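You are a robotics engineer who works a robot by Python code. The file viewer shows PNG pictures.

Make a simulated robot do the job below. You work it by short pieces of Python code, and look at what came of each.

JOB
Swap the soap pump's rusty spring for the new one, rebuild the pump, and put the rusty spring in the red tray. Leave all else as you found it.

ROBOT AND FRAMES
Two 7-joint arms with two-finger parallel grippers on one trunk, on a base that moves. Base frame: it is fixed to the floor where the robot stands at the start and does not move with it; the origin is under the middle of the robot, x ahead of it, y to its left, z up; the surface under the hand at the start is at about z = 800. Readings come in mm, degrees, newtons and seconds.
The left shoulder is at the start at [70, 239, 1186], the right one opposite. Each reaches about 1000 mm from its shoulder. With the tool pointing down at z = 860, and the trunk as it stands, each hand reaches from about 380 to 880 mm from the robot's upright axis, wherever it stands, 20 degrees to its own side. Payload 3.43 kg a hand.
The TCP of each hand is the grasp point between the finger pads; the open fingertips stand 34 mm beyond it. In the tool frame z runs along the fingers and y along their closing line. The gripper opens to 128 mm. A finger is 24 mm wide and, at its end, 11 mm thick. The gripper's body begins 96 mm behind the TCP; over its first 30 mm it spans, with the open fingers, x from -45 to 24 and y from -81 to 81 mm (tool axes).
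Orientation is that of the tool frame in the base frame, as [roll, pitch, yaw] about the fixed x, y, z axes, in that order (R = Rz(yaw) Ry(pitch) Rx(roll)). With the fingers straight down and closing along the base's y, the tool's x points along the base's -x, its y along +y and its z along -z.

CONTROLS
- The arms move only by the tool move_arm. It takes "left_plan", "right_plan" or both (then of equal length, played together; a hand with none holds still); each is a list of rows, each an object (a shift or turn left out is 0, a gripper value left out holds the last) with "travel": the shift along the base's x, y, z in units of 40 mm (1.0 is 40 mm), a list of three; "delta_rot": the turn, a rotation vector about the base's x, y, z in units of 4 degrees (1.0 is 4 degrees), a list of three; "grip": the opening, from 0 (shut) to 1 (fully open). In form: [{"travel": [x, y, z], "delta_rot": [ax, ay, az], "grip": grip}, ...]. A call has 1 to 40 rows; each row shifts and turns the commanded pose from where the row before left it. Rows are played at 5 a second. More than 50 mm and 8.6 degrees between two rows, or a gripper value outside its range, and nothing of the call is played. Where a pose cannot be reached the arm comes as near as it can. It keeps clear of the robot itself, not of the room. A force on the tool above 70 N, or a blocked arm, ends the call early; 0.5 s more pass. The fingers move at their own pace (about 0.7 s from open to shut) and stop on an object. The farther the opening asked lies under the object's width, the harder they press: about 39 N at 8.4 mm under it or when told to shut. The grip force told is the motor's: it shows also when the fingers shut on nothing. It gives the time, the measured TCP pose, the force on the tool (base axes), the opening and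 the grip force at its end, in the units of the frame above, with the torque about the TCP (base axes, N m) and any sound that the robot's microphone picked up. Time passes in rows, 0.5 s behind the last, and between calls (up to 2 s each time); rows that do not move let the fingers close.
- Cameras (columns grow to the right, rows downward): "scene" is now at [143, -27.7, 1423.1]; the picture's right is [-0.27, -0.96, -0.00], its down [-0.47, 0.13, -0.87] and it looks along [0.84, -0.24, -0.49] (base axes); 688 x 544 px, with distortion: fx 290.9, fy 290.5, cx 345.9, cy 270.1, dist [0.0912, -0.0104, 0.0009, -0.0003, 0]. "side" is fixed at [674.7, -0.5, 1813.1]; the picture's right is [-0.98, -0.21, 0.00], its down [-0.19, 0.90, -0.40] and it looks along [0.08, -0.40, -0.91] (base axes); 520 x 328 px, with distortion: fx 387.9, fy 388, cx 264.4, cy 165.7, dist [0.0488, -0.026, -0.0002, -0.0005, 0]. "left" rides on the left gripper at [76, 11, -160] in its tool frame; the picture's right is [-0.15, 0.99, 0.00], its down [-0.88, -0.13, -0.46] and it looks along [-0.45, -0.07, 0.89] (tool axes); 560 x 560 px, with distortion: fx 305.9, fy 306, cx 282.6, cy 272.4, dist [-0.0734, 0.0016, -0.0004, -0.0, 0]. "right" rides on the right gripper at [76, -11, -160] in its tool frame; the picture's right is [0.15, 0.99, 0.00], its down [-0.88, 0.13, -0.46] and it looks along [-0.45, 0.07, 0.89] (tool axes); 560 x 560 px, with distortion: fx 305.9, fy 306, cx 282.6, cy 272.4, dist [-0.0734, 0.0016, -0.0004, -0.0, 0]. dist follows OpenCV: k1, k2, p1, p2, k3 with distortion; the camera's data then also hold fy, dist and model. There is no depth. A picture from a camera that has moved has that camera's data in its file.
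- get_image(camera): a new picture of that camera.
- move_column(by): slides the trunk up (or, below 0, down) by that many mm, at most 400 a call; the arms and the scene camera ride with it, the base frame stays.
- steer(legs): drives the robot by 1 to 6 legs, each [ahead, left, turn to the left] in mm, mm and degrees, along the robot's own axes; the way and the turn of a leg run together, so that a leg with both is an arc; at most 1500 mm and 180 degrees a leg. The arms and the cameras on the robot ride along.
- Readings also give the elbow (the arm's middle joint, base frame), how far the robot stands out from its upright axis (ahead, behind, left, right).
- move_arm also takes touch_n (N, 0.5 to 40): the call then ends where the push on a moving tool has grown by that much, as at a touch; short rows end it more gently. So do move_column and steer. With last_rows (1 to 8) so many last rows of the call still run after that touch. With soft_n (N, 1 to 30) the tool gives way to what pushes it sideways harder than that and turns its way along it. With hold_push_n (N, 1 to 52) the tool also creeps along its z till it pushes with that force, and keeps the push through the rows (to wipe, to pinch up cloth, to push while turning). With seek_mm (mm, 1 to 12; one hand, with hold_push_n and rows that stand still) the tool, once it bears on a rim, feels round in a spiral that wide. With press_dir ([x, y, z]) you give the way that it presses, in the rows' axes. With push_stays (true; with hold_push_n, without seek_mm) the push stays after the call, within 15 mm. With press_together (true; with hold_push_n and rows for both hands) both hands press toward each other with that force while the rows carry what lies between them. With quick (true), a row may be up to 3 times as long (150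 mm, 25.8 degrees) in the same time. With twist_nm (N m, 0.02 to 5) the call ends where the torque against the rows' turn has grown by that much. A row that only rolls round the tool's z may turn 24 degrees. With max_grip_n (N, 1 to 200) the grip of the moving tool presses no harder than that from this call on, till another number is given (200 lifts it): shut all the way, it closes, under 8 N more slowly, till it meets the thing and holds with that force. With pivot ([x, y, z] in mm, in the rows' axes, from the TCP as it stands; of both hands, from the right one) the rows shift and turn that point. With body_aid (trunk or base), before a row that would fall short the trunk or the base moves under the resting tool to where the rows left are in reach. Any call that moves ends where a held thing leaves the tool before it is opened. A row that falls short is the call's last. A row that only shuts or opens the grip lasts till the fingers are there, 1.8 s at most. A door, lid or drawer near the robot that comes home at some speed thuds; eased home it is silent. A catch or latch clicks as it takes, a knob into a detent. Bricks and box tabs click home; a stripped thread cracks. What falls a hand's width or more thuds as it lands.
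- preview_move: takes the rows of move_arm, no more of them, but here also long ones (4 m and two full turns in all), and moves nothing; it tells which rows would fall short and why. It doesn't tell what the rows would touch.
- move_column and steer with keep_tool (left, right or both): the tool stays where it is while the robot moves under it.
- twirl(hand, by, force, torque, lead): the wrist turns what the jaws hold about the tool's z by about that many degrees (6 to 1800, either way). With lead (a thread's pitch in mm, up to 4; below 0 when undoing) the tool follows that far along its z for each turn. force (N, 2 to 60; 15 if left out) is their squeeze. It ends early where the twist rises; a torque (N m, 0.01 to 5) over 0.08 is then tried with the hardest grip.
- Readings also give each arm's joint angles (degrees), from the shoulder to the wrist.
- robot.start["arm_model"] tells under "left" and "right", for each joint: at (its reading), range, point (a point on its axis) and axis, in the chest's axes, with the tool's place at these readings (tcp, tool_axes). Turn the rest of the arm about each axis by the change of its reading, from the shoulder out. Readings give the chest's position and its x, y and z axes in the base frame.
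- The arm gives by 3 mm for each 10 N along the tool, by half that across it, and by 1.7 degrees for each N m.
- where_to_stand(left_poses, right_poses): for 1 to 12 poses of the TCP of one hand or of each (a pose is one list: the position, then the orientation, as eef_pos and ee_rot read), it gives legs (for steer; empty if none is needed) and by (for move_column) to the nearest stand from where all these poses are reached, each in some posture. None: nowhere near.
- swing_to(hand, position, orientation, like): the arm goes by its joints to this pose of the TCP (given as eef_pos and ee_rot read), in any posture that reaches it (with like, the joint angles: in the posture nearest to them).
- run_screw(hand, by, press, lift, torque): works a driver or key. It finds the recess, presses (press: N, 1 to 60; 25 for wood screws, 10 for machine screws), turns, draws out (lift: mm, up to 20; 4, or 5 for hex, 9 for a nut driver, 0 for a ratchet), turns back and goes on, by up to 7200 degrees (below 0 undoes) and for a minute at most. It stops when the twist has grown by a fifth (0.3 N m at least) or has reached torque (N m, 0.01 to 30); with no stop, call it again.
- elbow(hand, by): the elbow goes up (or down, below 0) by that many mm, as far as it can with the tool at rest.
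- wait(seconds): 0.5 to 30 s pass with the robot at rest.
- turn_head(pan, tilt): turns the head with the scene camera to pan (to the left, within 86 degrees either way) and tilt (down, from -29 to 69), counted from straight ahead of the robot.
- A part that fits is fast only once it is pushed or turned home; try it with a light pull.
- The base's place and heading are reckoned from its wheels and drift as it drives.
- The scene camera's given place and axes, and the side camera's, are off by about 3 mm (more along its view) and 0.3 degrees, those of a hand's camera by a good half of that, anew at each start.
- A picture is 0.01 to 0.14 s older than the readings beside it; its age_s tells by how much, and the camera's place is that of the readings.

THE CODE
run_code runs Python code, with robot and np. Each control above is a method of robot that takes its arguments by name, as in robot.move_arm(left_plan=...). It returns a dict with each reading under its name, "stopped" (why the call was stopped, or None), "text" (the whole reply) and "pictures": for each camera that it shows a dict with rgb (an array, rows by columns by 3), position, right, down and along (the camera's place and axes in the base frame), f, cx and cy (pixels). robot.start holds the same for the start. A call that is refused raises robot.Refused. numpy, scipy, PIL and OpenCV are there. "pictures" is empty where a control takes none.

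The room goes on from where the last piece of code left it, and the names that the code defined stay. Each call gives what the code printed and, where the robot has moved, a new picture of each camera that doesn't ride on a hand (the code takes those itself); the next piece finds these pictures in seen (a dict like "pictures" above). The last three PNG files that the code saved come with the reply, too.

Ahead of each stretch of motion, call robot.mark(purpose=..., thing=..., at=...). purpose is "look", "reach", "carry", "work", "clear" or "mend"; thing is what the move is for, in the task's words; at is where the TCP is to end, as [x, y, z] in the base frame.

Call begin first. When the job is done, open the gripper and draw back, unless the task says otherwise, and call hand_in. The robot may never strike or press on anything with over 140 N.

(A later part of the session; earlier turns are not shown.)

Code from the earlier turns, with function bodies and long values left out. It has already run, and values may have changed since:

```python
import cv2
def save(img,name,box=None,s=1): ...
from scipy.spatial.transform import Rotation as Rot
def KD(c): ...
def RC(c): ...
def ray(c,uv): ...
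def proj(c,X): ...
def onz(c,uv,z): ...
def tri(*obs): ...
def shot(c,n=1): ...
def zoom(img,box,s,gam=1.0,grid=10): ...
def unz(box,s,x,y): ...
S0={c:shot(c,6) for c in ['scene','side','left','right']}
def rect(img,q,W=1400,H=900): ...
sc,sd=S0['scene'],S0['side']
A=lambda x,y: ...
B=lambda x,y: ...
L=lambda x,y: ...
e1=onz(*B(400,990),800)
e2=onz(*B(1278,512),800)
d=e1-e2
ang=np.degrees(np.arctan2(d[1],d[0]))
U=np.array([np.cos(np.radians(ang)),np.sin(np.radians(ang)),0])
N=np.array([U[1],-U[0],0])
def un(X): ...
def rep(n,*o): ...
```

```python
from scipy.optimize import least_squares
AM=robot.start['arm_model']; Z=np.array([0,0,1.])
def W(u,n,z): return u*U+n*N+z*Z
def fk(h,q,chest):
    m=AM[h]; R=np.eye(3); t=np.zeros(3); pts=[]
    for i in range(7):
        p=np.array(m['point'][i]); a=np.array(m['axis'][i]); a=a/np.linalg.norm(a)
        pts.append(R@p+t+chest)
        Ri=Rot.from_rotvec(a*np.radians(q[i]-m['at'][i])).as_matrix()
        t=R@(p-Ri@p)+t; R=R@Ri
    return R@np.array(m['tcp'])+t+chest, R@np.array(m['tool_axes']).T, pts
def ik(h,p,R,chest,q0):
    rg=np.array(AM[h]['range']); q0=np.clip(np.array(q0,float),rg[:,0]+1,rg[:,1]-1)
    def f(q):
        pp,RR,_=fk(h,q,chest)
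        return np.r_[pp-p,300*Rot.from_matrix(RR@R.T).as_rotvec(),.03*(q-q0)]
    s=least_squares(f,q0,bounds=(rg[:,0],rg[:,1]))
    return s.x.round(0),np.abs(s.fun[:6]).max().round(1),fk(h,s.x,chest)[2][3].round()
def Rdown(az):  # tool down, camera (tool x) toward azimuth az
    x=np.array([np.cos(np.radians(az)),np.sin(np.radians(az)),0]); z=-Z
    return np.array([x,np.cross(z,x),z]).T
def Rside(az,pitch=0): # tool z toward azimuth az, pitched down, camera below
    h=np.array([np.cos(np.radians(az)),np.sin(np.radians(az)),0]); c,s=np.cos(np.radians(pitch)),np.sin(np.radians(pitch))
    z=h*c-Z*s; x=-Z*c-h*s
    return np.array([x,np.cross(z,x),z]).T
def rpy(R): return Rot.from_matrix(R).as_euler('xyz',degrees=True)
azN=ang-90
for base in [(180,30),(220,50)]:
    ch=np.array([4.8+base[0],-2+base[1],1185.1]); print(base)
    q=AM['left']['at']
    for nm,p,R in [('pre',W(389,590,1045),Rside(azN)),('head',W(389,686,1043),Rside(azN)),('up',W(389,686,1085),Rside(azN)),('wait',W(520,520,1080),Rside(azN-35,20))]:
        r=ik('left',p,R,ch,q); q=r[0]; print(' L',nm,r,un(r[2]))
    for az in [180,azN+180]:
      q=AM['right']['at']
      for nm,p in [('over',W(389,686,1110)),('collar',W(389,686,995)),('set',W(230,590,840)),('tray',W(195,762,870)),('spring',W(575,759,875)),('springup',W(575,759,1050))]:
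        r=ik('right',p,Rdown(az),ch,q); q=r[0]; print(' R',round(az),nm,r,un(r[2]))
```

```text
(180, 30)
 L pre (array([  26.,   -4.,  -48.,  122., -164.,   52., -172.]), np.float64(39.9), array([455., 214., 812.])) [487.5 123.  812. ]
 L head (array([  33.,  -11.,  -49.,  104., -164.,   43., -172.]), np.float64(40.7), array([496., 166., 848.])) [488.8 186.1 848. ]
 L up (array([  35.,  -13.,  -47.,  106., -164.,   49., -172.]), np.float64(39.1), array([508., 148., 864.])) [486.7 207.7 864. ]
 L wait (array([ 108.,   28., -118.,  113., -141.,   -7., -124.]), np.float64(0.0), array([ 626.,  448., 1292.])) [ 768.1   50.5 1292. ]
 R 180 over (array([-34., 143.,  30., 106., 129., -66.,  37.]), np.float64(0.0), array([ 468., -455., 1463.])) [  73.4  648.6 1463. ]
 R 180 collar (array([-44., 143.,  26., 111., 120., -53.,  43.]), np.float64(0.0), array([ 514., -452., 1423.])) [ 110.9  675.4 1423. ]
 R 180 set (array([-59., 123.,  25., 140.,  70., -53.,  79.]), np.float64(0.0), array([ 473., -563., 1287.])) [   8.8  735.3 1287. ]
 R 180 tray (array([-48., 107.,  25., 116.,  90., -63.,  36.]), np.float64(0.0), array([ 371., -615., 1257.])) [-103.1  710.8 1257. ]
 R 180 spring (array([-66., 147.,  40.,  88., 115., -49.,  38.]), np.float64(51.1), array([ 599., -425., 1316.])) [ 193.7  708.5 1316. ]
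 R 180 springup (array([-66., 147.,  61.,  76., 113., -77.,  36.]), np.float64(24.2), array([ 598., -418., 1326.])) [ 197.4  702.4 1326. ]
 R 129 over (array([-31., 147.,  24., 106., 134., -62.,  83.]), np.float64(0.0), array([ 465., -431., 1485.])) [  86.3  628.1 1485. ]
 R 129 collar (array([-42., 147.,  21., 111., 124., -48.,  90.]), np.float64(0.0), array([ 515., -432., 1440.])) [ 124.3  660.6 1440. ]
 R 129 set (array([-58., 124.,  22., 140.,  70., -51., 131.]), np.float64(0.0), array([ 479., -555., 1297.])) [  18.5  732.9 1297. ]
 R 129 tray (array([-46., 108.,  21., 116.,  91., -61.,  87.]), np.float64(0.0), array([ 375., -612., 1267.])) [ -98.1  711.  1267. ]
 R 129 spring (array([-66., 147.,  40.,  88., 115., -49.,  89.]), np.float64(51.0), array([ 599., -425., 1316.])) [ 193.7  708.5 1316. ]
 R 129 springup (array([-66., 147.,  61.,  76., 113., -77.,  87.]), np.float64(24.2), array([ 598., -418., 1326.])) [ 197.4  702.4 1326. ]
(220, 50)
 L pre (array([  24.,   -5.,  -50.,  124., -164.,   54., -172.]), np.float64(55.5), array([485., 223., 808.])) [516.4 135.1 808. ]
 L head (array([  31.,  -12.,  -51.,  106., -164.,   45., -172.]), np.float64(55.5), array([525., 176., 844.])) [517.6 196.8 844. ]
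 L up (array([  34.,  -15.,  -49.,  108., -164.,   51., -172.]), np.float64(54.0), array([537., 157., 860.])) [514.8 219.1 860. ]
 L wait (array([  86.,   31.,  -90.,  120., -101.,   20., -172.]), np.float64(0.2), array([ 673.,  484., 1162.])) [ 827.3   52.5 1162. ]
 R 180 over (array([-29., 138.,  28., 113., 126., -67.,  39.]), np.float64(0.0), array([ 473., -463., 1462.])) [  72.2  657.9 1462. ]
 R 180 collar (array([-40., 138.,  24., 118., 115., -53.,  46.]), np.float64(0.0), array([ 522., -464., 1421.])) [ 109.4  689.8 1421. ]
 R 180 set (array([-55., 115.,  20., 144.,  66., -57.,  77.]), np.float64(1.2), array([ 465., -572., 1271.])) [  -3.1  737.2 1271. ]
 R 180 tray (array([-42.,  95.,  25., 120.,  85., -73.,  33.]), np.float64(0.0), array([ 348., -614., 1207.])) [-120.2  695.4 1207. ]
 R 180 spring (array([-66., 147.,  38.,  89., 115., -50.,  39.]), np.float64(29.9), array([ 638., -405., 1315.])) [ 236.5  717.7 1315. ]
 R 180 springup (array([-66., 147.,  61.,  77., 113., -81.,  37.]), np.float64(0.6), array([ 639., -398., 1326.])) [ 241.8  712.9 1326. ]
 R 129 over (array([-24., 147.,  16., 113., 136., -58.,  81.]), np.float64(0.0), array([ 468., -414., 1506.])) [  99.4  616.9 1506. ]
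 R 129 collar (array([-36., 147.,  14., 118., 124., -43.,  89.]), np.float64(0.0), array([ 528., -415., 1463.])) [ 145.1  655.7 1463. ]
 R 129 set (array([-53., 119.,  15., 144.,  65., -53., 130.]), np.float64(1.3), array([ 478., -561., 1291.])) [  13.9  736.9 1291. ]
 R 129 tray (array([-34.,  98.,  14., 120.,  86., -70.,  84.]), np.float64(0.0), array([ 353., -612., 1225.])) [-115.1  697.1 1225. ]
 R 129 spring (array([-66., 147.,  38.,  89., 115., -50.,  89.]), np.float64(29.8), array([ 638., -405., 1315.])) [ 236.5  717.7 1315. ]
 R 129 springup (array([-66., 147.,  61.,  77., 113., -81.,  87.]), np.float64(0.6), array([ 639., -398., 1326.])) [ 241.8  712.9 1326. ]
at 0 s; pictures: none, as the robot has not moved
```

```python
def ikb(h,p,R,base,q0,zc=1185.1):
    Rb=Rot.from_euler('z',base[2],degrees=True).as_matrix(); b=np.array([base[0],base[1],0])
    q,e,el=ik(h,Rb.T@(p-b),Rb.T@R,np.array([4,0,zc]),q0)
    return q,e,un(Rb@el+b)
q=AM['left']['at']
for s in [.25,.5,.75,1]:
    th=np.radians(-35*s); v=np.array([238,123])*s; k=np.sinc(th/2/np.pi)
    b=k*np.array([[np.cos(th/2),-np.sin(th/2)],[np.sin(th/2),np.cos(th/2)]])@v
    base=(b[0],b[1],-35*s)
    r=ikb('left',np.array([646,-24.5,1100.5]),Rdown(180),base,q); q=r[0]; 
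    Rb=Rot.from_euler('z',base[2],degrees=True).as_matrix()
    print(np.round(base),r,'right hand',un(Rb@np.array([500,-522,1135])+[b[0],b[1],0]))
for az in [azN+180,azN+180-60]:
  for nm,p in [('over',W(389,686,1110)),('collar',W(389,686,995)),('set',W(500,590,840)),('tray',W(195,762,870)),('spring',W(575,759,875)),('springup',W(575,759,1050))]:
    r=ikb('left',p,Rdown(az),base,q); q=r[0]; print(' L',round(az),nm,r)
for q in [AM['right']['at'],[90,20,70,80,85,100,110],[90,20,-70,80,85,-100,10]]:
  for nm,p in [('over',W(389,686,1120)),('head',W(389,686,1060))]:
    r=ikb('right',p,Rdown(azN+180),base,q); q=r[0]; print(' R',nm,r)
```

```text
[62. 26. -9.] (array([ 98.,  19., -78.,  94., -81., 104., -94.]), np.float64(0.0), array([ 644.5,  143.1, 1251. ])) right hand [   9.6  739.7 1135. ]
[126.  43. -18.] (array([ 99.,  28., -77., 111., -76., 103., -77.]), np.float64(0.0), array([ 722.1,  203. , 1253. ])) right hand [ -38.9  751.4 1135. ]
[193.  49. -26.] (array([101.,  35., -76., 126., -70., 101., -60.]), np.float64(0.0), array([ 780.6,  282.3, 1263. ])) right hand [ -88.5  755.6 1135. ]
[260.  45. -35.] (array([105.,  40., -75., 140., -63.,  97., -42.]), np.float64(0.0), array([ 814.6,  383.5, 1283. ])) right hand [-138.3  752.2 1135. ]
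 L 129 over (array([ 101.,   15.,  -81.,   91.,  -79.,  101., -117.]), np.float64(0.0), array([ 667.9,  508.8, 1273. ]))
 L 129 collar (array([  92.,   16.,  -86.,   96.,  -87.,   94., -115.]), np.float64(0.0), array([ 678.5,  513.1, 1205. ]))
 L 129 set (array([  79.,   35.,  -94.,  115., -102.,   85., -115.]), np.float64(0.0), array([ 790.9,  421.3, 1115. ]))
 L 129 tray (array([  81.,  -14.,  -90.,   60.,  -98.,   87., -122.]), np.float64(0.0), array([ 463.3,  556.7, 1126. ]))
 L 129 spring (array([  82.,   27.,  -89.,   78.,  -96.,   87., -144.]), np.float64(0.0), array([ 744.7,  467.5, 1134. ]))
 L 129 springup (array([  95.,   26.,  -84.,   77.,  -87.,  100., -144.]), np.float64(0.0), array([ 741.3,  470.5, 1228. ]))
 L 69 over (array([  90.,   12.,  -65.,   93.,  -89.,  115., -172.]), np.float64(8.5), array([ 651.9,  525.7, 1202. ]))
 L 69 collar (array([  90.,   16.,  -83.,   98.,  -90.,   97., -172.]), np.float64(8.1), array([ 677.5,  513.3, 1188. ]))
 L 69 set (array([  95.,   32., -115.,  115.,  -96.,   68., -172.]), np.float64(0.1), array([ 776.2,  443.1, 1204. ]))
 L 69 tray (array([  88.,  -12., -102.,   69.,  -90.,   78., -172.]), np.float64(15.9), array([ 478.9,  560.7, 1169. ]))
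 L 69 spring (array([ 110.,   19., -137.,   99.,  -90.,   47., -172.]), np.float64(69.2), array([ 703.3,  479.1, 1305. ]))
 L 69 springup (array([ 101.,   30.,  -93.,   99.,  -90.,   91., -172.]), np.float64(76.0), array([ 760.4,  449.6, 1258. ]))
 R over (array([-66., 147.,  83., 109., 110., -77.,  91.]), np.float64(80.6), array([ -85.1,  649.1, 1338. ]))
 R head (array([-66., 147.,  76., 112., 107., -70.,  91.]), np.float64(82.6), array([ -85.8,  650.3, 1334. ]))
 R over (array([129., -23., 147.,  64.,  51.,  94., 172.]), np.float64(107.0), array([ 254.3,  537.4, 1416. ]))
 R head (array([122., -23., 147.,  64.,  52.,  89., 172.]), np.float64(106.0), array([ 260.5,  559.5, 1380. ]))
 R over (array([  98.,   13.,  -74.,   91.,   98., -107.,   95.]), np.float64(0.0), array([  66.5,  682.4, 1253. ]))
 R head (array([  93.,   14.,  -77.,   94.,   94., -103.,   96.]), np.float64(0.0), array([  60.6,  687.2, 1216. ]))
at 0 s; pictures: none, as the robot has not moved
```

```python
print('wavy things',un(onz(sc,(195,293),800)),un(onz(sc,(110,345),800)))
ST=dict(robot.start)
def show(r):
    global ST
    ST.update({k:v for k,v in r.items() if k!='pictures'})
    print(r['text'])
robot.mark(purpose='reach',thing='soap pump',at=[646.1,-24.5,1100.5])
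show(robot.steer(legs=[[218,122,-35]],keep_tool='left'))
```

```text
wavy things [1101.8  563.3  800. ] [1041.9  276.7  800. ]
clock: 5.6
left_eef_pos: [641.6, -31.1, 1101.6]
left_ee_rot: [-179.9, 0.0, 178.9]
left_contact_force: [0.8, -0.4, -0.2]
left_wrist_torque: [0.0, 0.02, 0.03]
left_opening: 128.1
left_finger_force: 0.1
left_joint angles: [101.9, 41.8, -71.9, 138.7, -64.5, 99.7, -44.5]
left_elbow: [856.4, 220.1, 1266.0]
right_eef_pos: [337.4, -667.5, 1135.0]
right_ee_rot: [179.9, 0.0, 144.1]
right_contact_force: [0.3, 0.2, -0.7]
right_wrist_torque: [0.03, 0.0, 0.0]
right_opening: 128.1
right_finger_force: 0.0
right_joint angles: [-17.3, 121.7, 17.7, 100.4, 119.4, -82.6, 18.3]
right_elbow: [24.1, -534.8, 1398.6]
trunk travel left (down, up): [-667.0, 273.0]
robot x, y, heading: [241.2, 47.4, -36.0]
stands out: [550.0, 299.0, 579.0, 683.0]
chest position: [241.2, 46.3, 1187.8]
chest axes: [[0.8098, -0.5867, -0.003], [0.5867, 0.8098, 0.0009], [0.0019, -0.0024, 1.0]]
head pan, tilt: [-16.0, 28.8]
at 6 s; pictures: scene, side
```

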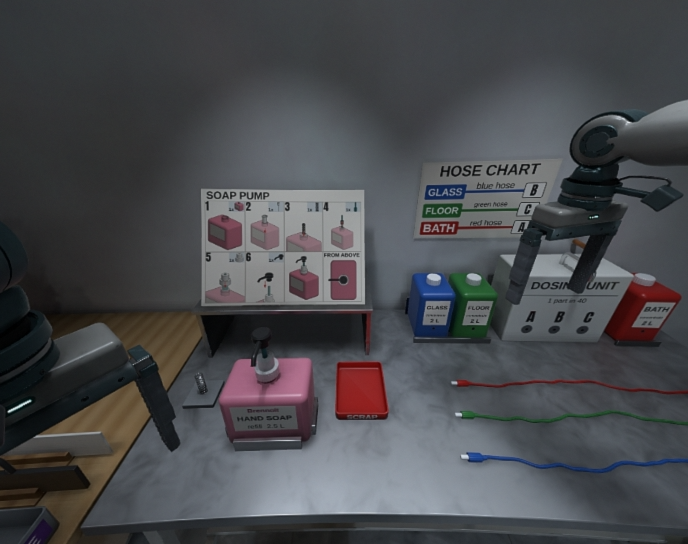

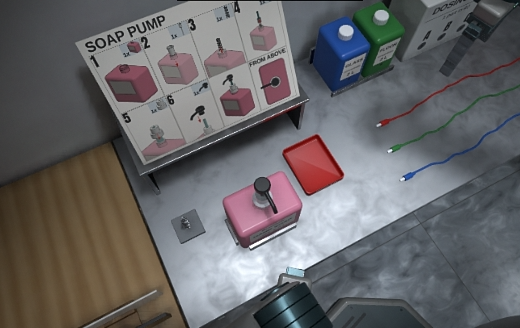

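```python
S1={c:shot(c,6) for c in ['scene','side','left']}
save(zoom(S1['scene']['rgb'],(175,315,325,455),8,.65),'a.png')
save(zoom(S1['left']['rgb'],(0,190,240,400),5,.6),'b.png')
save(zoom(S1['scene']['rgb'],(195,185,375,310),8,.8),'c.png')
def pose(h): return np.array(ST[h+'_eef_pos'],float),Rot.from_euler('xyz',ST[h+'_ee_rot'],degrees=True).as_matrix()
def row(dp=(0,0,0),dr=(0,0,0),g=None):
    r={'travel':[float(x)/40 for x in dp],'delta_rot':[float(x)/4 for x in dr]}
    if g is not None: r['grip']=float(g)
    return r
p,R=pose('right'); T=W(389,686,1130); RT=Rdown(azN+180)
dr=Rot.from_matrix(RT@R.T).as_rotvec(degrees=True)
print(robot.preview_move(right_plan=[row((T-p)/16,dr/16)]*16)['text'])
base=(241.2,47.4,-36)
q1=ikb('right',T,RT,base,[90,20,-70,80,85,-100,10])[0]; q0=np.array(ST['right_joint angles'])
Rb=Rot.from_euler('z',base[2],degrees=True).as_matrix(); b=np.array([base[0],base[1],0])
for s in np.linspace(0,1,9):
    pp,RR,pts=fk('right',q0+(q1-q0)*s,np.array([4,0,1186]))
    print(un(Rb@pp+b),un(100*Rb@RR[:,2]),un(Rb@pts[3]+b))
```

```text
right hand would fall short: row 12, 13, 14, 15, 16 (row 12: joint 1, 2 at its end (1 is at the shoulder); short by 35.0 mm and 1.0 degrees; another posture of the arm reaches the last pose; with body_aid the robot looks for a place from which the rows are in reach)
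[-158.9  728.3 1140.4] [   0.1    0.6 -100. ] [-317.6  429.3 1401.9]
[-227.2  706.1 1101.5] [ 16.9   1.6 -98.6] [-379.   383.6 1320.1]
[-230.8  699.6 1036.2] [ 35.   -0.7 -93.7] [-402.3  377.3 1219.2]
[-171.5  715.   977.7] [ 49.9  -7.4 -86.3] [-385.2  413.  1125.4]
[-65.2 741.1 951.7] [ 57.2 -17.8 -80.1] [-331.   480.9 1062.7]
[ 64.3 759.  966.1] [ 54.4 -28.3 -79. ] [-247.4  561.8 1047.2]
[ 193.2  754.8 1011.6] [ 41.6 -32.5 -84.9] [-145.4  632.  1082.3]
[ 304.1  726.7 1070.4] [ 21.9 -23.9 -94.6] [ -36.3  670.  1158.8]
[ 388.8  683.9 1127.9] [  -0.3   -0.1 -100. ] [  69.4  662.2 1257.1]
at 6 s; pictures: scene, side, a.png, b.png, c.png
```

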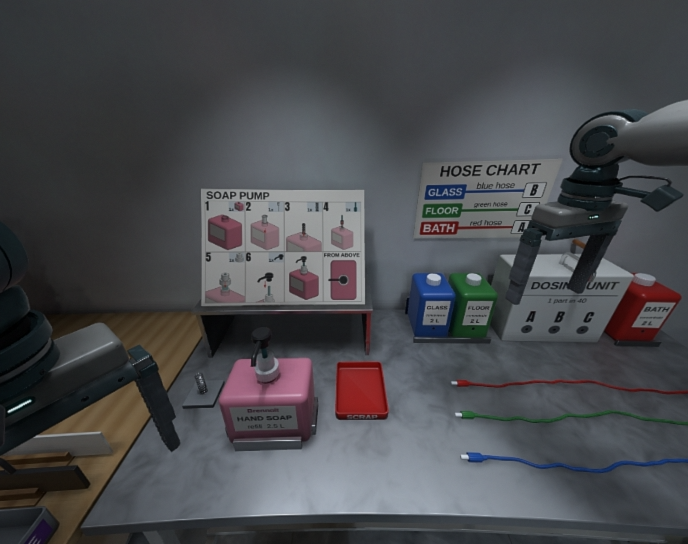

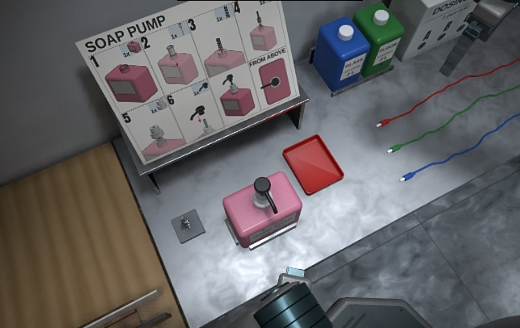

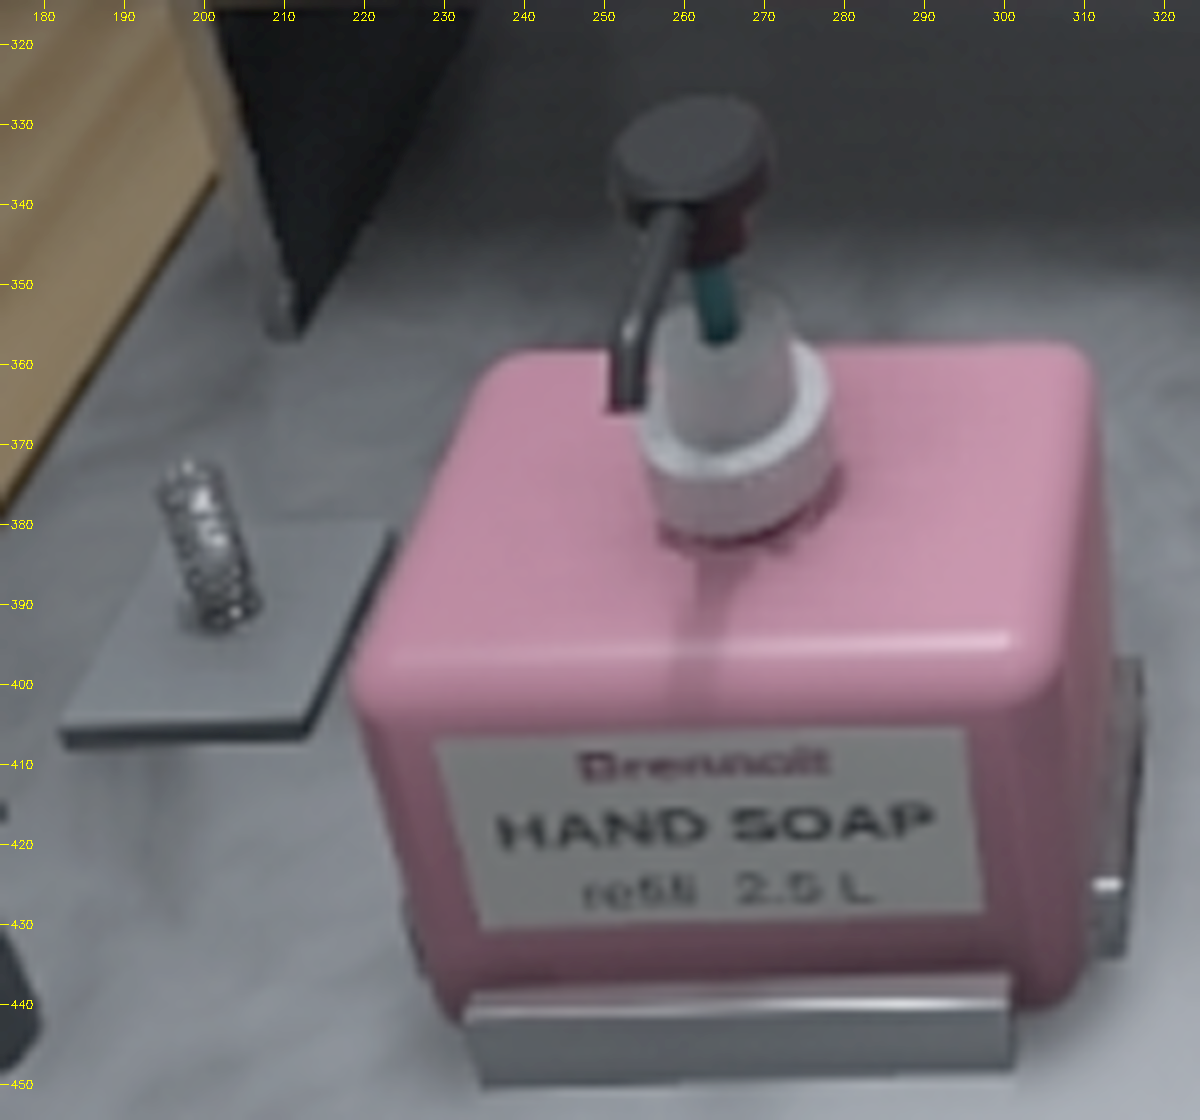

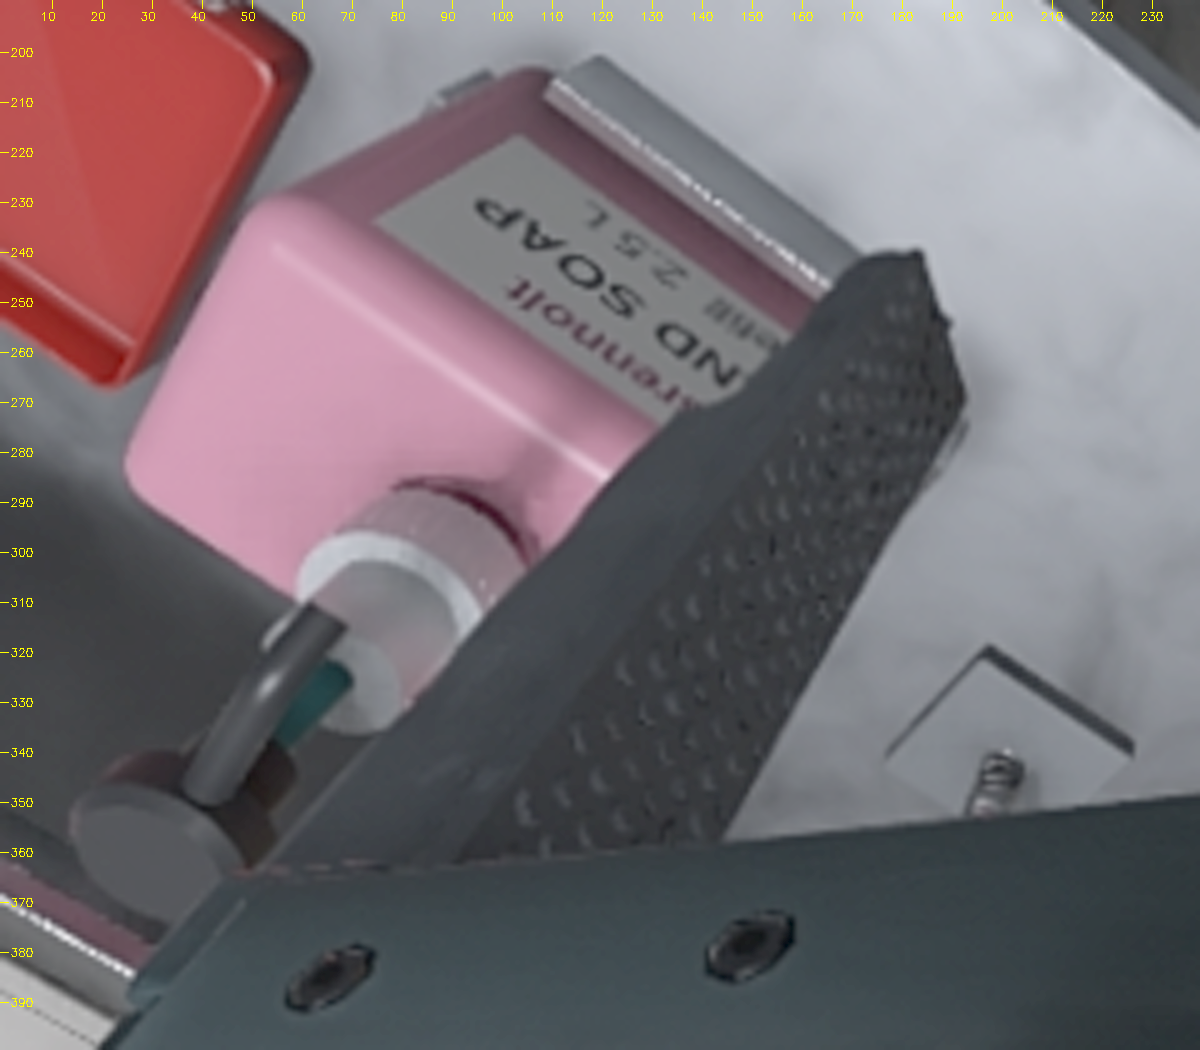

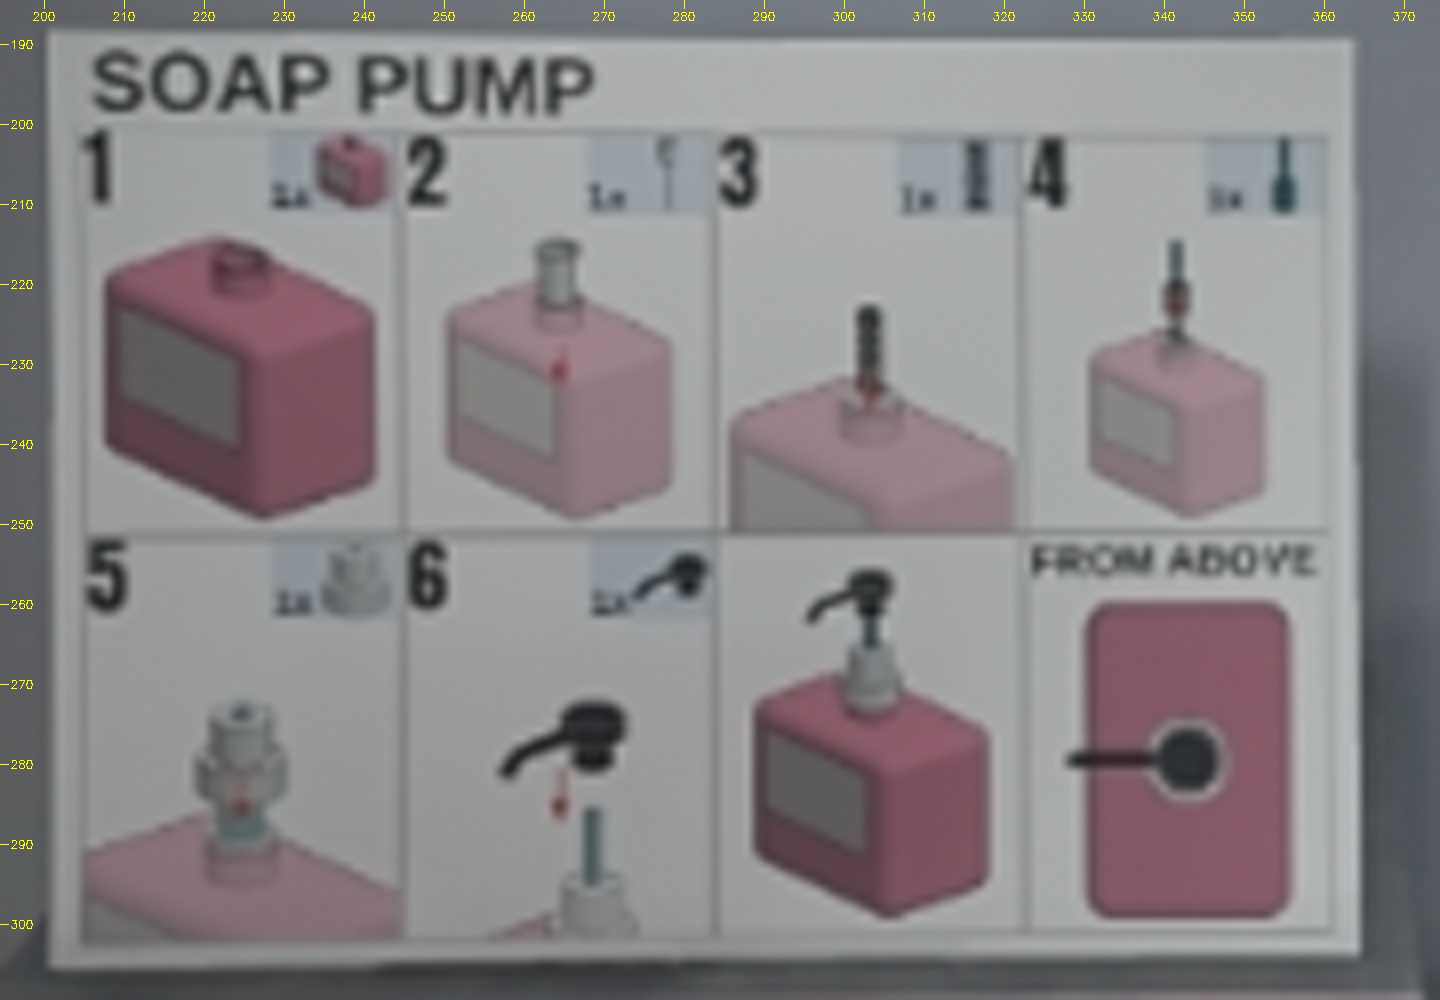

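```python
A=lambda x,y:(S1['scene'],unz((175,315),8,x,y)); L=lambda x,y:(S1['left'],unz((0,190),5,x,y))
e1=onz(S1['left'],(0,13),800)
a1=onz(*A(482,1088),800); a2=onz(*A(1016,1070),800); d=a1-a2; print('rail dir',np.degrees(np.arctan2(d[1],d[0])))
ang=39.35-1.1
U=np.array([np.cos(np.radians(ang)),np.sin(np.radians(ang)),0]); N=np.array([U[1],-U[0],0]); azN=ang-90
H=rep('head top',A(688,146),L(152,855))
rep('stem base',A(717,328),L(331,678))
rep('nozzle tip',A(625,405),L(330,614))
rep('spring base',A(231,612),L(1000,770))
rep('plate FR',A(305,724),L(988,657))
rep('rail R',A(1016,1070),L(603,55))
hu=un(H)
T=W(hu[0]-130,hu[1]-15,1150)
robot.mark(purpose='reach',thing='pump head',at=[float(H[0]),float(H[1]),1065.])
show(robot.swing_to(hand='right',position=T.tolist(),orientation=rpy(Rdown(azN+180)).tolist(),like=[100,35,-72,110,105,-105,80]))
R1=shot('right',4); save(zoom(R1['rgb'],(0,0,560,420),2,.7,20),'a.png')
```

```text
rail dir 38.61794901318377
head top [ 722.6 -289.5 1056.1] [0.8, 0.8] un [ 388.2  674.7 1056.1]
stem base [ 723.4 -289.3  998.6] [0.9, 0.9] un [389.  675.  998.6]
nozzle tip [ 687.1 -243.1 1036.1] [0.8, 0.8] un [ 389.1  616.3 1036.1]
spring base [ 900.8 -228.   829.4] [0.1, 0.1] un [566.3 736.7 829.4]
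plate FR [ 863.5 -225.7  811.9] [0.5, 0.5] un [538.4 711.8 811.9]
rail R [ 633.3 -284.3  802.6] [1.1, 1.1] un [321.3 615.3 802.6]
clock: 12.9
left_eef_pos: [642.4, -30.2, 1100.9]
left_ee_rot: [-179.9, -0.1, 178.9]
left_contact_force: [0.5, 0.2, 0.2]
left_wrist_torque: [0.04, 0.01, -0.03]
left_opening: 128.1
left_finger_force: 0.1
left_joint angles: [102.0, 41.8, -71.9, 138.8, -64.3, 99.7, -44.5]
left_elbow: [857.4, 218.7, 1262.5]
right_eef_pos: [612.9, -358.0, 1149.7]
right_ee_rot: [-180.0, -0.1, 128.3]
right_contact_force: [0.2, 1.0, -0.2]
right_wrist_torque: [-0.03, -0.01, 0.05]
right_opening: 128.1
right_finger_force: 0.1
right_joint angles: [107.5, 29.8, -81.8, 104.6, 109.2, -102.0, 93.8]
right_elbow: [342.8, -547.5, 1303.9]
trunk travel left (down, up): [-667.0, 273.0]
robot x, y, heading: [241.1, 47.4, -36.0]
stands out: [590.0, 299.0, 580.0, 494.0]
chest position: [242.8, 46.1, 1185.9]
chest axes: [[0.8098, -0.5866, -0.004], [0.5866, 0.8098, -0.0003], [0.0034, -0.0021, 1.0]]
head pan, tilt: [-16.0, 28.8]
at 13 s; pictures: scene, side, a.png
```

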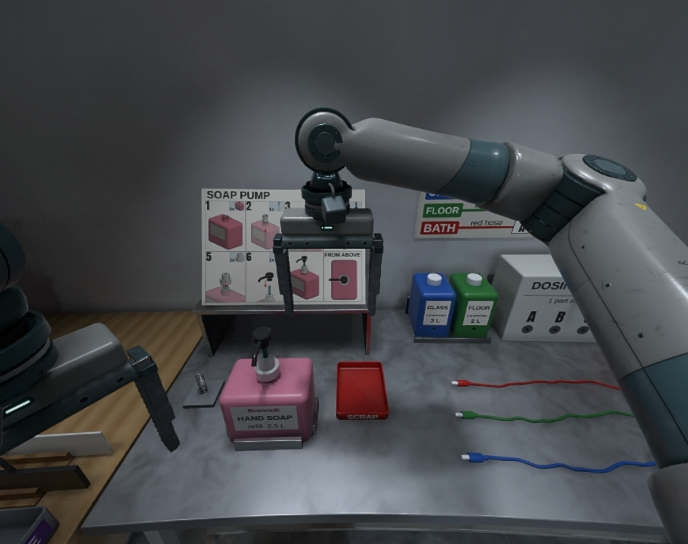

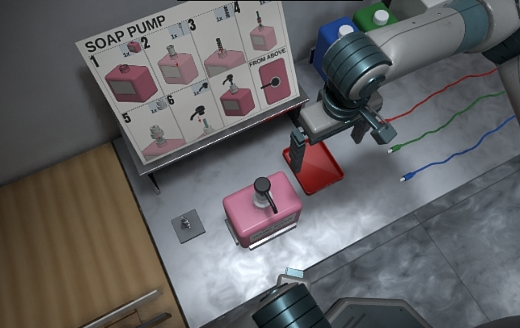

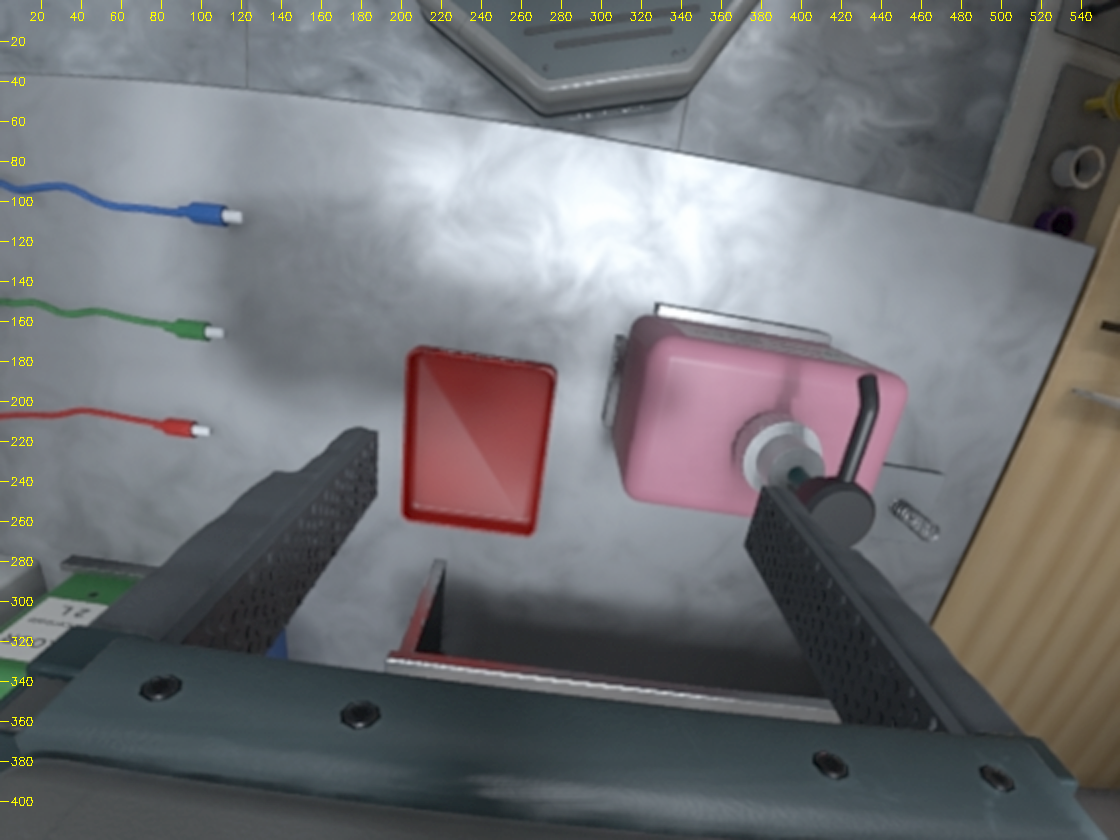

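```python
RR_=lambda x,y:(R1,unz((0,0),2,x,y))
rep('head top',A(688,146),L(152,855),RR_(841,515))
CMD={'left':pose('left'),'right':(T.copy(),Rdown(azN+180))}
def plan(h,wps,step=30,rstep=6,ease=True,frm=None):
    # wps: list of (pos, R or None, opening mm or None)
    p,R=frm if frm else CMD[h]; rows=[]
    for k,w in enumerate(wps):
        q=np.array(w[0],float); Q=R if len(w)<2 or w[1] is None else w[1]; g=None if len(w)<3 or w[2] is None else w[2]/128
        st=w[3] if len(w)>3 else step
        dr=Rot.from_matrix(Q@R.T).as_rotvec(degrees=True); dp=q-p
        n=max(1,int(np.ceil(max(np.linalg.norm(dp)/st,np.linalg.norm(dr)/rstep))))
        wt=[1.]*n
        if ease and n>1 and k==0: wt=[.5]+wt
        if ease and n>1 and k==len(wps)-1: wt=wt+[.5]
        wt=np.array(wt)/sum(wt)
        rows+=[row(dp*x,dr*x,g) for x in wt]; p,R=q,Q
    return rows,(p,R)
def brief(r,h):
    ST.update({k:v for k,v in r.items() if k!='pictures'})
    skip=('clock','left_','right_','trunk','robot x','stands','chest','head pan')
    for hh in ([h] if isinstance(h,str) else h):
        print(hh,'t',r['clock'],'un',un(r[hh+'_eef_pos']),'rot',r[hh+'_ee_rot'],'F(un)',un(r[hh+'_contact_force']),'T',r[hh+'_wrist_torque'],'open',r[hh+'_opening'],'gf',r[hh+'_finger_force'],'q',r[hh+'_joint angles'])
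    std=[s+k for s in ('left_','right_') for k in ('eef_pos:','ee_rot:','contact_force:','wrist_torque:','opening:','finger_force:','joint angles:','elbow:')]+['clock:','trunk travel','robot x','stands out','chest ','head pan']
    ex=[l for l in r['text'].split('\n') if not l.startswith(tuple(std))]
    if ex or r['stopped']: print('  >>',r['stopped'],ex)
def go(h,wps,step=30,rstep=6,hold=0,**kw):
    rows,end=plan(h,wps,step,rstep); rows+=[row()]*hold
    r=robot.move_arm(**{h+'_plan':rows},**kw); brief(r,h)
    CMD[h]=end if not r['stopped'] else pose(h)
    return r
RD=Rdown(azN+180)
r=go('right',[(W(389,676,1110),RD,70)])
print(r['pictures'].keys())
R2=shot('right',4); save(zoom(R2['rgb'],(190,130,370,310),6,.7,10),'a.png')
save(zoom(R1['rgb'],(340,170,490,290),8,.7,10),'b.png')
```

```text
head top [ 724.8 -291.1 1054.9] [0.3, 1.8, 1.6] un [ 389.   677.3 1054.9]
right t 14.7 un [ 389.2  676.1 1109.6] rot [-179.9, -0.3, 128.2] F(un) [-0.1  0.7 -0.1] T [0.0, 0.0, 0.01] open 69.9 gf 0.1 q [103.5, 13.2, -84.3, 88.5, 103.1, -99.0, 92.8]
  >> None ["right joints allow a turn about the tool's z of: [80.0, -260.0]"]
dict_keys([])
at 15 s; pictures: scene, side, a.png, b.png
```

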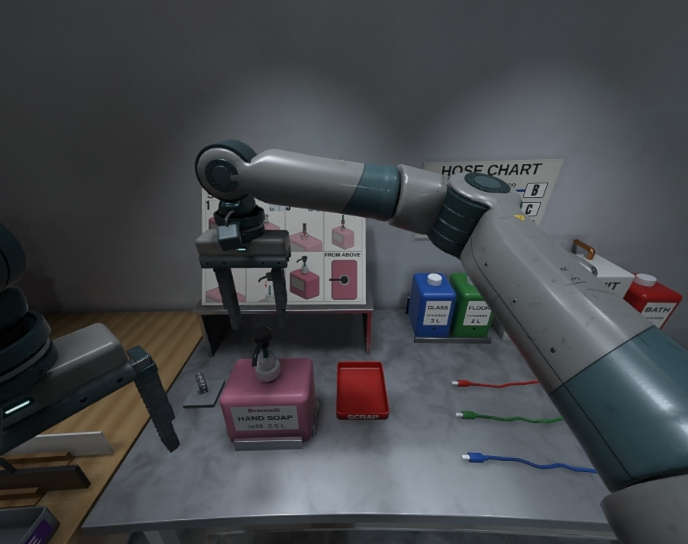

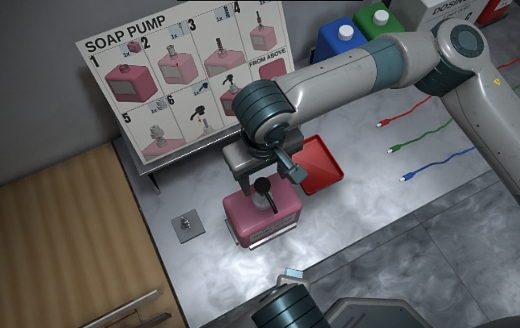

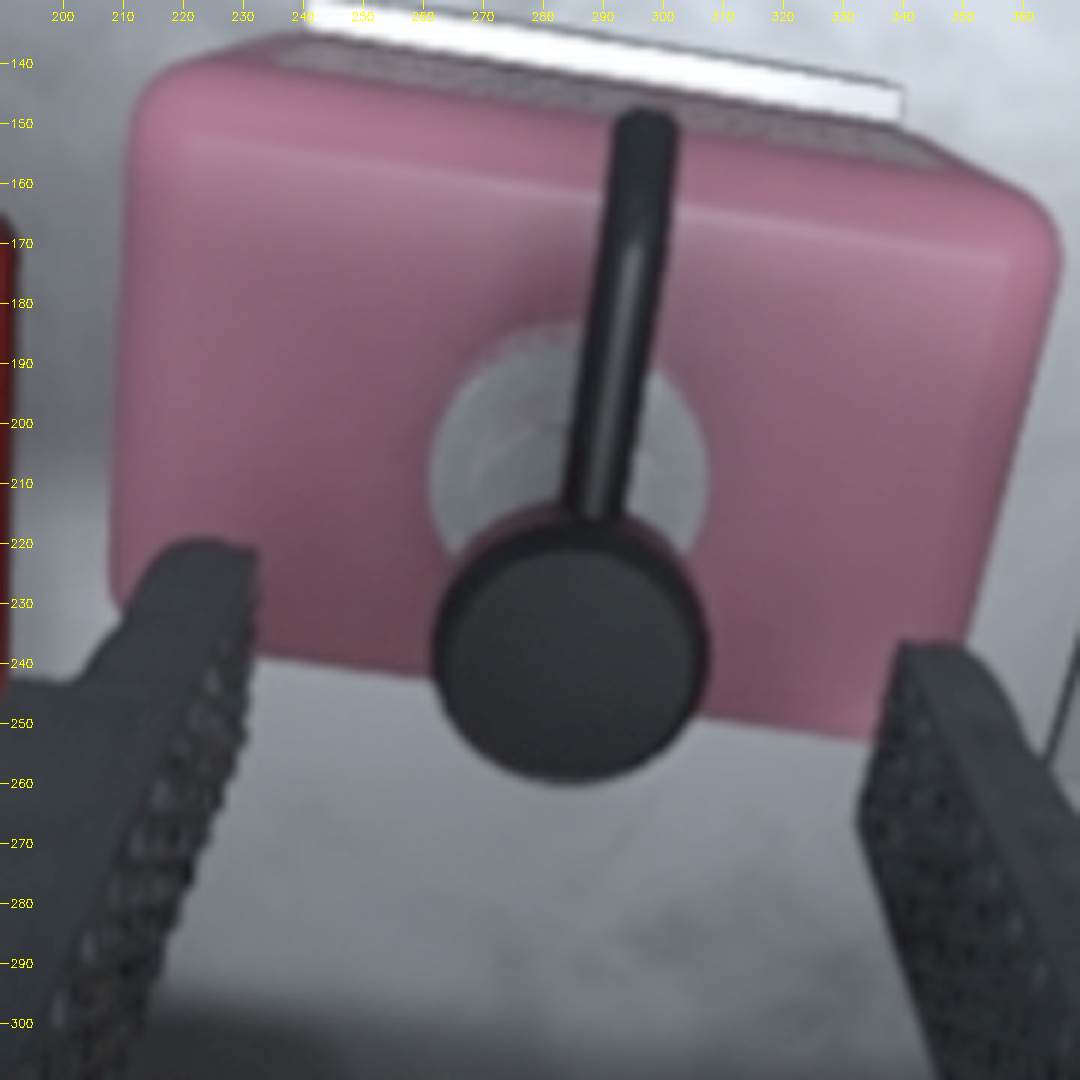

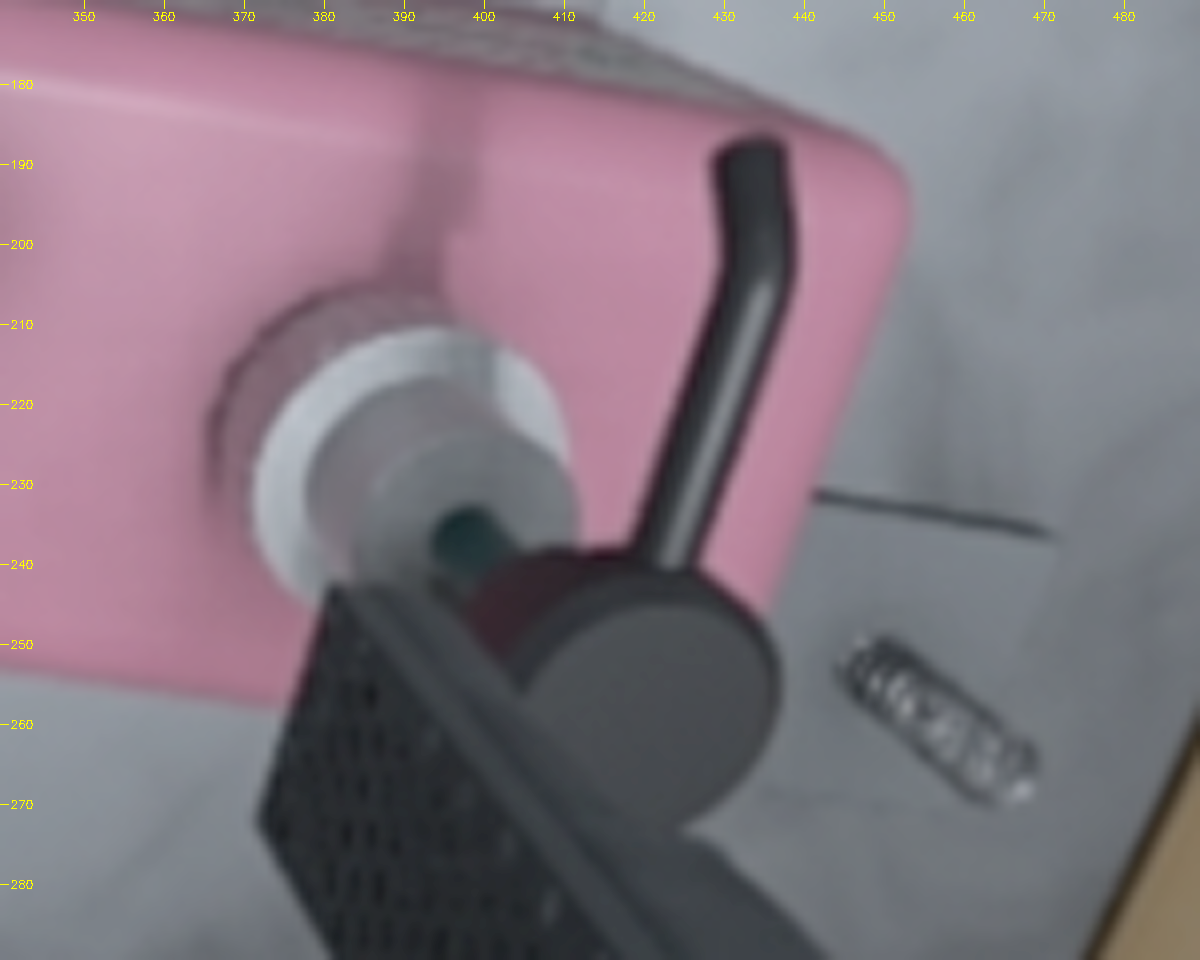

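```python
Q1=lambda x,y:(R1,unz((340,170),8,x,y)); Q2=lambda x,y:(R2,unz((190,130),6,x,y))
rep('head top R only',Q1(645,722),Q2(570,667))
rep('head top all',Q1(645,722),Q2(570,667),A(688,146),L(152,855))
rep('collar top',Q1(472,533),A(717,328),L(331,678))
rep('spring base',Q1(874,668),A(231,612),L(1000,770))
rep('spring top',Q1(1002,772),A(187,486))
def circ(u,n,z,r,k=48): return np.array([W(u+r*np.cos(a),n+r*np.sin(a),z) for a in np.linspace(0,2*np.pi,k)])
def over(c,box,s,curves,gam=.65,grid=10,dots=True):
    im=zoom(c['rgb'],box,s,gam,grid)
    cols=[(0,255,0),(255,255,0),(0,255,255),(255,0,255),(255,128,0),(80,120,255)]
    for i,C in enumerate(curves):
        uv=np.atleast_2d(proj(c,C)); xy=(uv-box[:2]+.5)*s-.5
        for x,y in xy:
            if abs(x)<5000 and abs(y)<5000: cv2.circle(im,(int(round(x)),int(round(y))),1 if len(xy)>12 else 3,cols[i%6],-1)
    return im
def around(c,X,half,s,curves,**k):
    uv=proj(c,X); h,w=c['rgb'].shape[:2]; x0=int(np.clip(uv[0]-half,0,w-2*half)); y0=int(np.clip(uv[1]-half,0,h-2*half))
    return over(c,(x0,y0,x0+2*half,y0+2*half),s,curves,**k)
def tips(h):
    p,R=pose(h); o=ST[h+'_opening']/2
    return np.array([p+R@np.array([x,y,34]) for x in (-12,12) for y in (-o,o)])
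u0,n0=389.5,678
M=[circ(u0,n0,1054,16),circ(u0,n0,1041,17.5),circ(u0,n0,1026,9),circ(u0,n0,997,15),circ(u0,n0,971,22.5),circ(u0,n0,951,22.5)]
X=W(u0,n0,1005)
save(np.vstack([np.hstack([around(R1,X,50,6,M),around(R2,W(u0,n0,1050),75,4,M+[tips('right')])]),np.hstack([around(S1['left'],X,60,5,M),around(S1['scene'],X,37,8,M)[:592,:592].repeat(1,0) if 0 else cv2.resize(around(S1['scene'],X,37,8,M),(600,600))])]),'a.png')
```

```text
head top R only [ 729.6 -292.8 1054.4] [0.4, 0.4] un [ 391.7  681.6 1054.4]
head top all [ 728.2 -293.2 1052.7] [1.9, 2.1, 0.9, 3.5] un [ 390.3  681.1 1052.7]
collar top [ 726.1 -291.7  995.9] [1.1, 0.8, 1.8] un [389.6 678.6 995.9]
spring base [ 913.8 -233.9  815.4] [1.5, 1.8, 2.1] un [572.8 749.4 815.4]
spring top [ 920.  -232.8  864.2] [0.1, 0.1] un [578.4 752.4 864.2]
at 15 s; pictures: a.png
```

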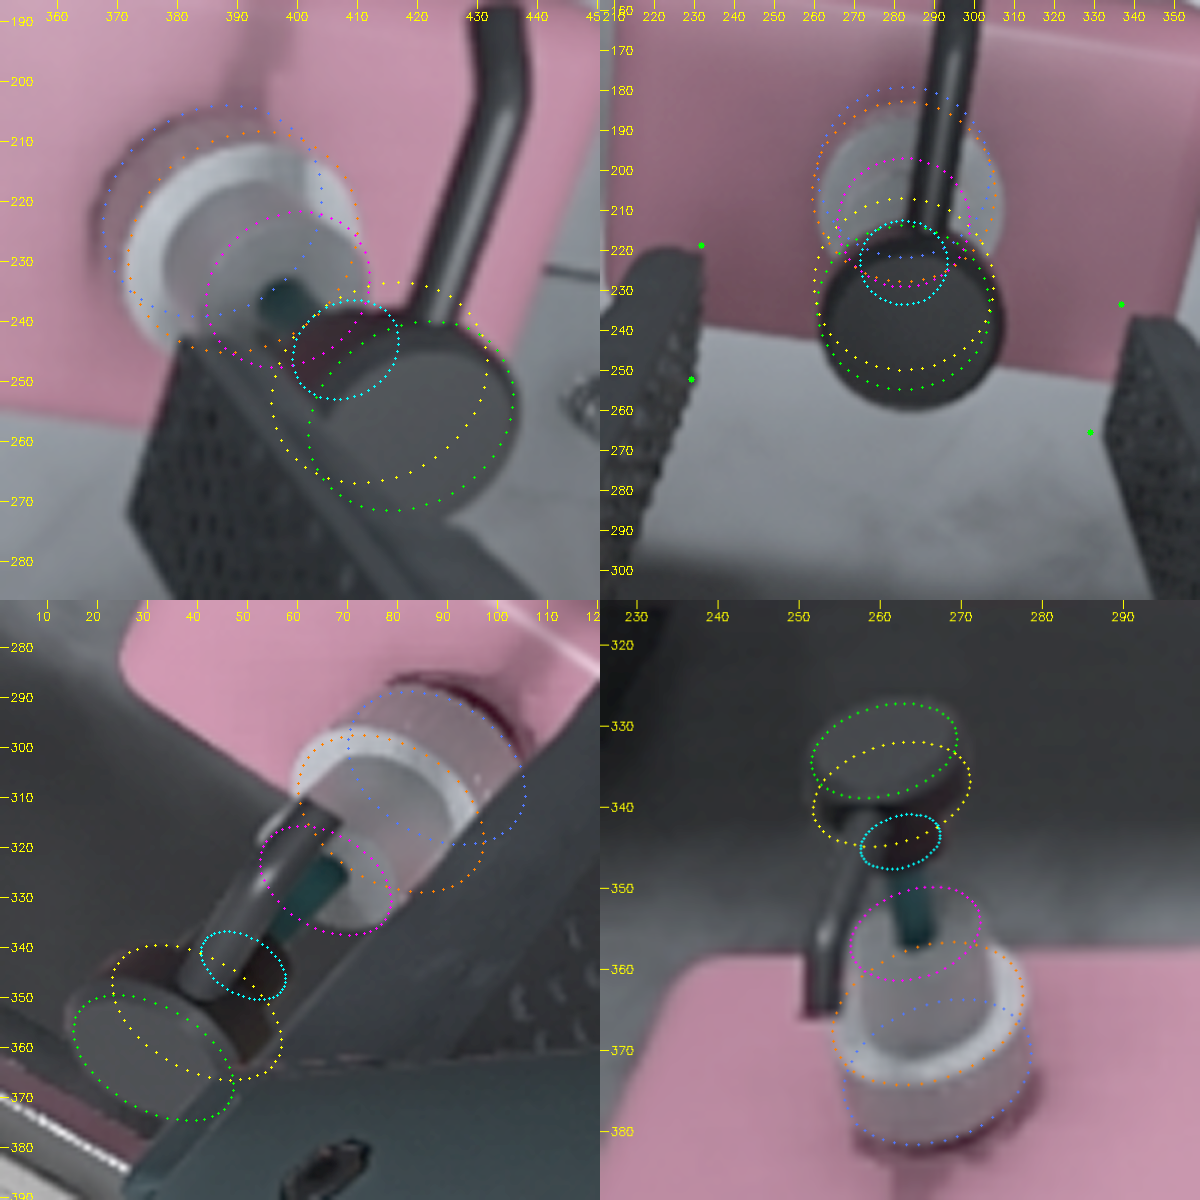

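```python
HG=W(390.4,680,1062)
robot.mark(purpose='reach',thing='pump head',at=HG.tolist())
r=go('right',[(HG,RD,52),(HG,RD,0)],step=14,hold=3)
HGpose=pose('right')
R3=shot('right',4); L3=shot('left',4); C3=shot('scene',4)
X=W(u0,n0,1030)
save(np.hstack([around(R3,W(u0,n0,1050),75,4,[tips('right')]),around(L3,X,60,5,[tips('right')]),around(C3,X,50,6,[tips('right')])]),'a.png')
```

```text
right t 17.2 un [ 389.3  678.1 1062.7] rot [-179.8, -0.3, 128.2] F(un) [ 0.3 -0.   0.6] T [0.03, -0.02, 0.02] open 34.4 gf 39.0 q [100.3, 13.6, -87.2, 90.3, 100.1, -95.3, 93.2]
  >> None ['left_mean force: [0.19, 0.16, -0.17]', 'right_mean force: [0.09, 0.08, 0.0]', "right joints allow a turn about the tool's z of: [80.0, -260.0]"]
at 17 s; pictures: scene, side, a.png
```

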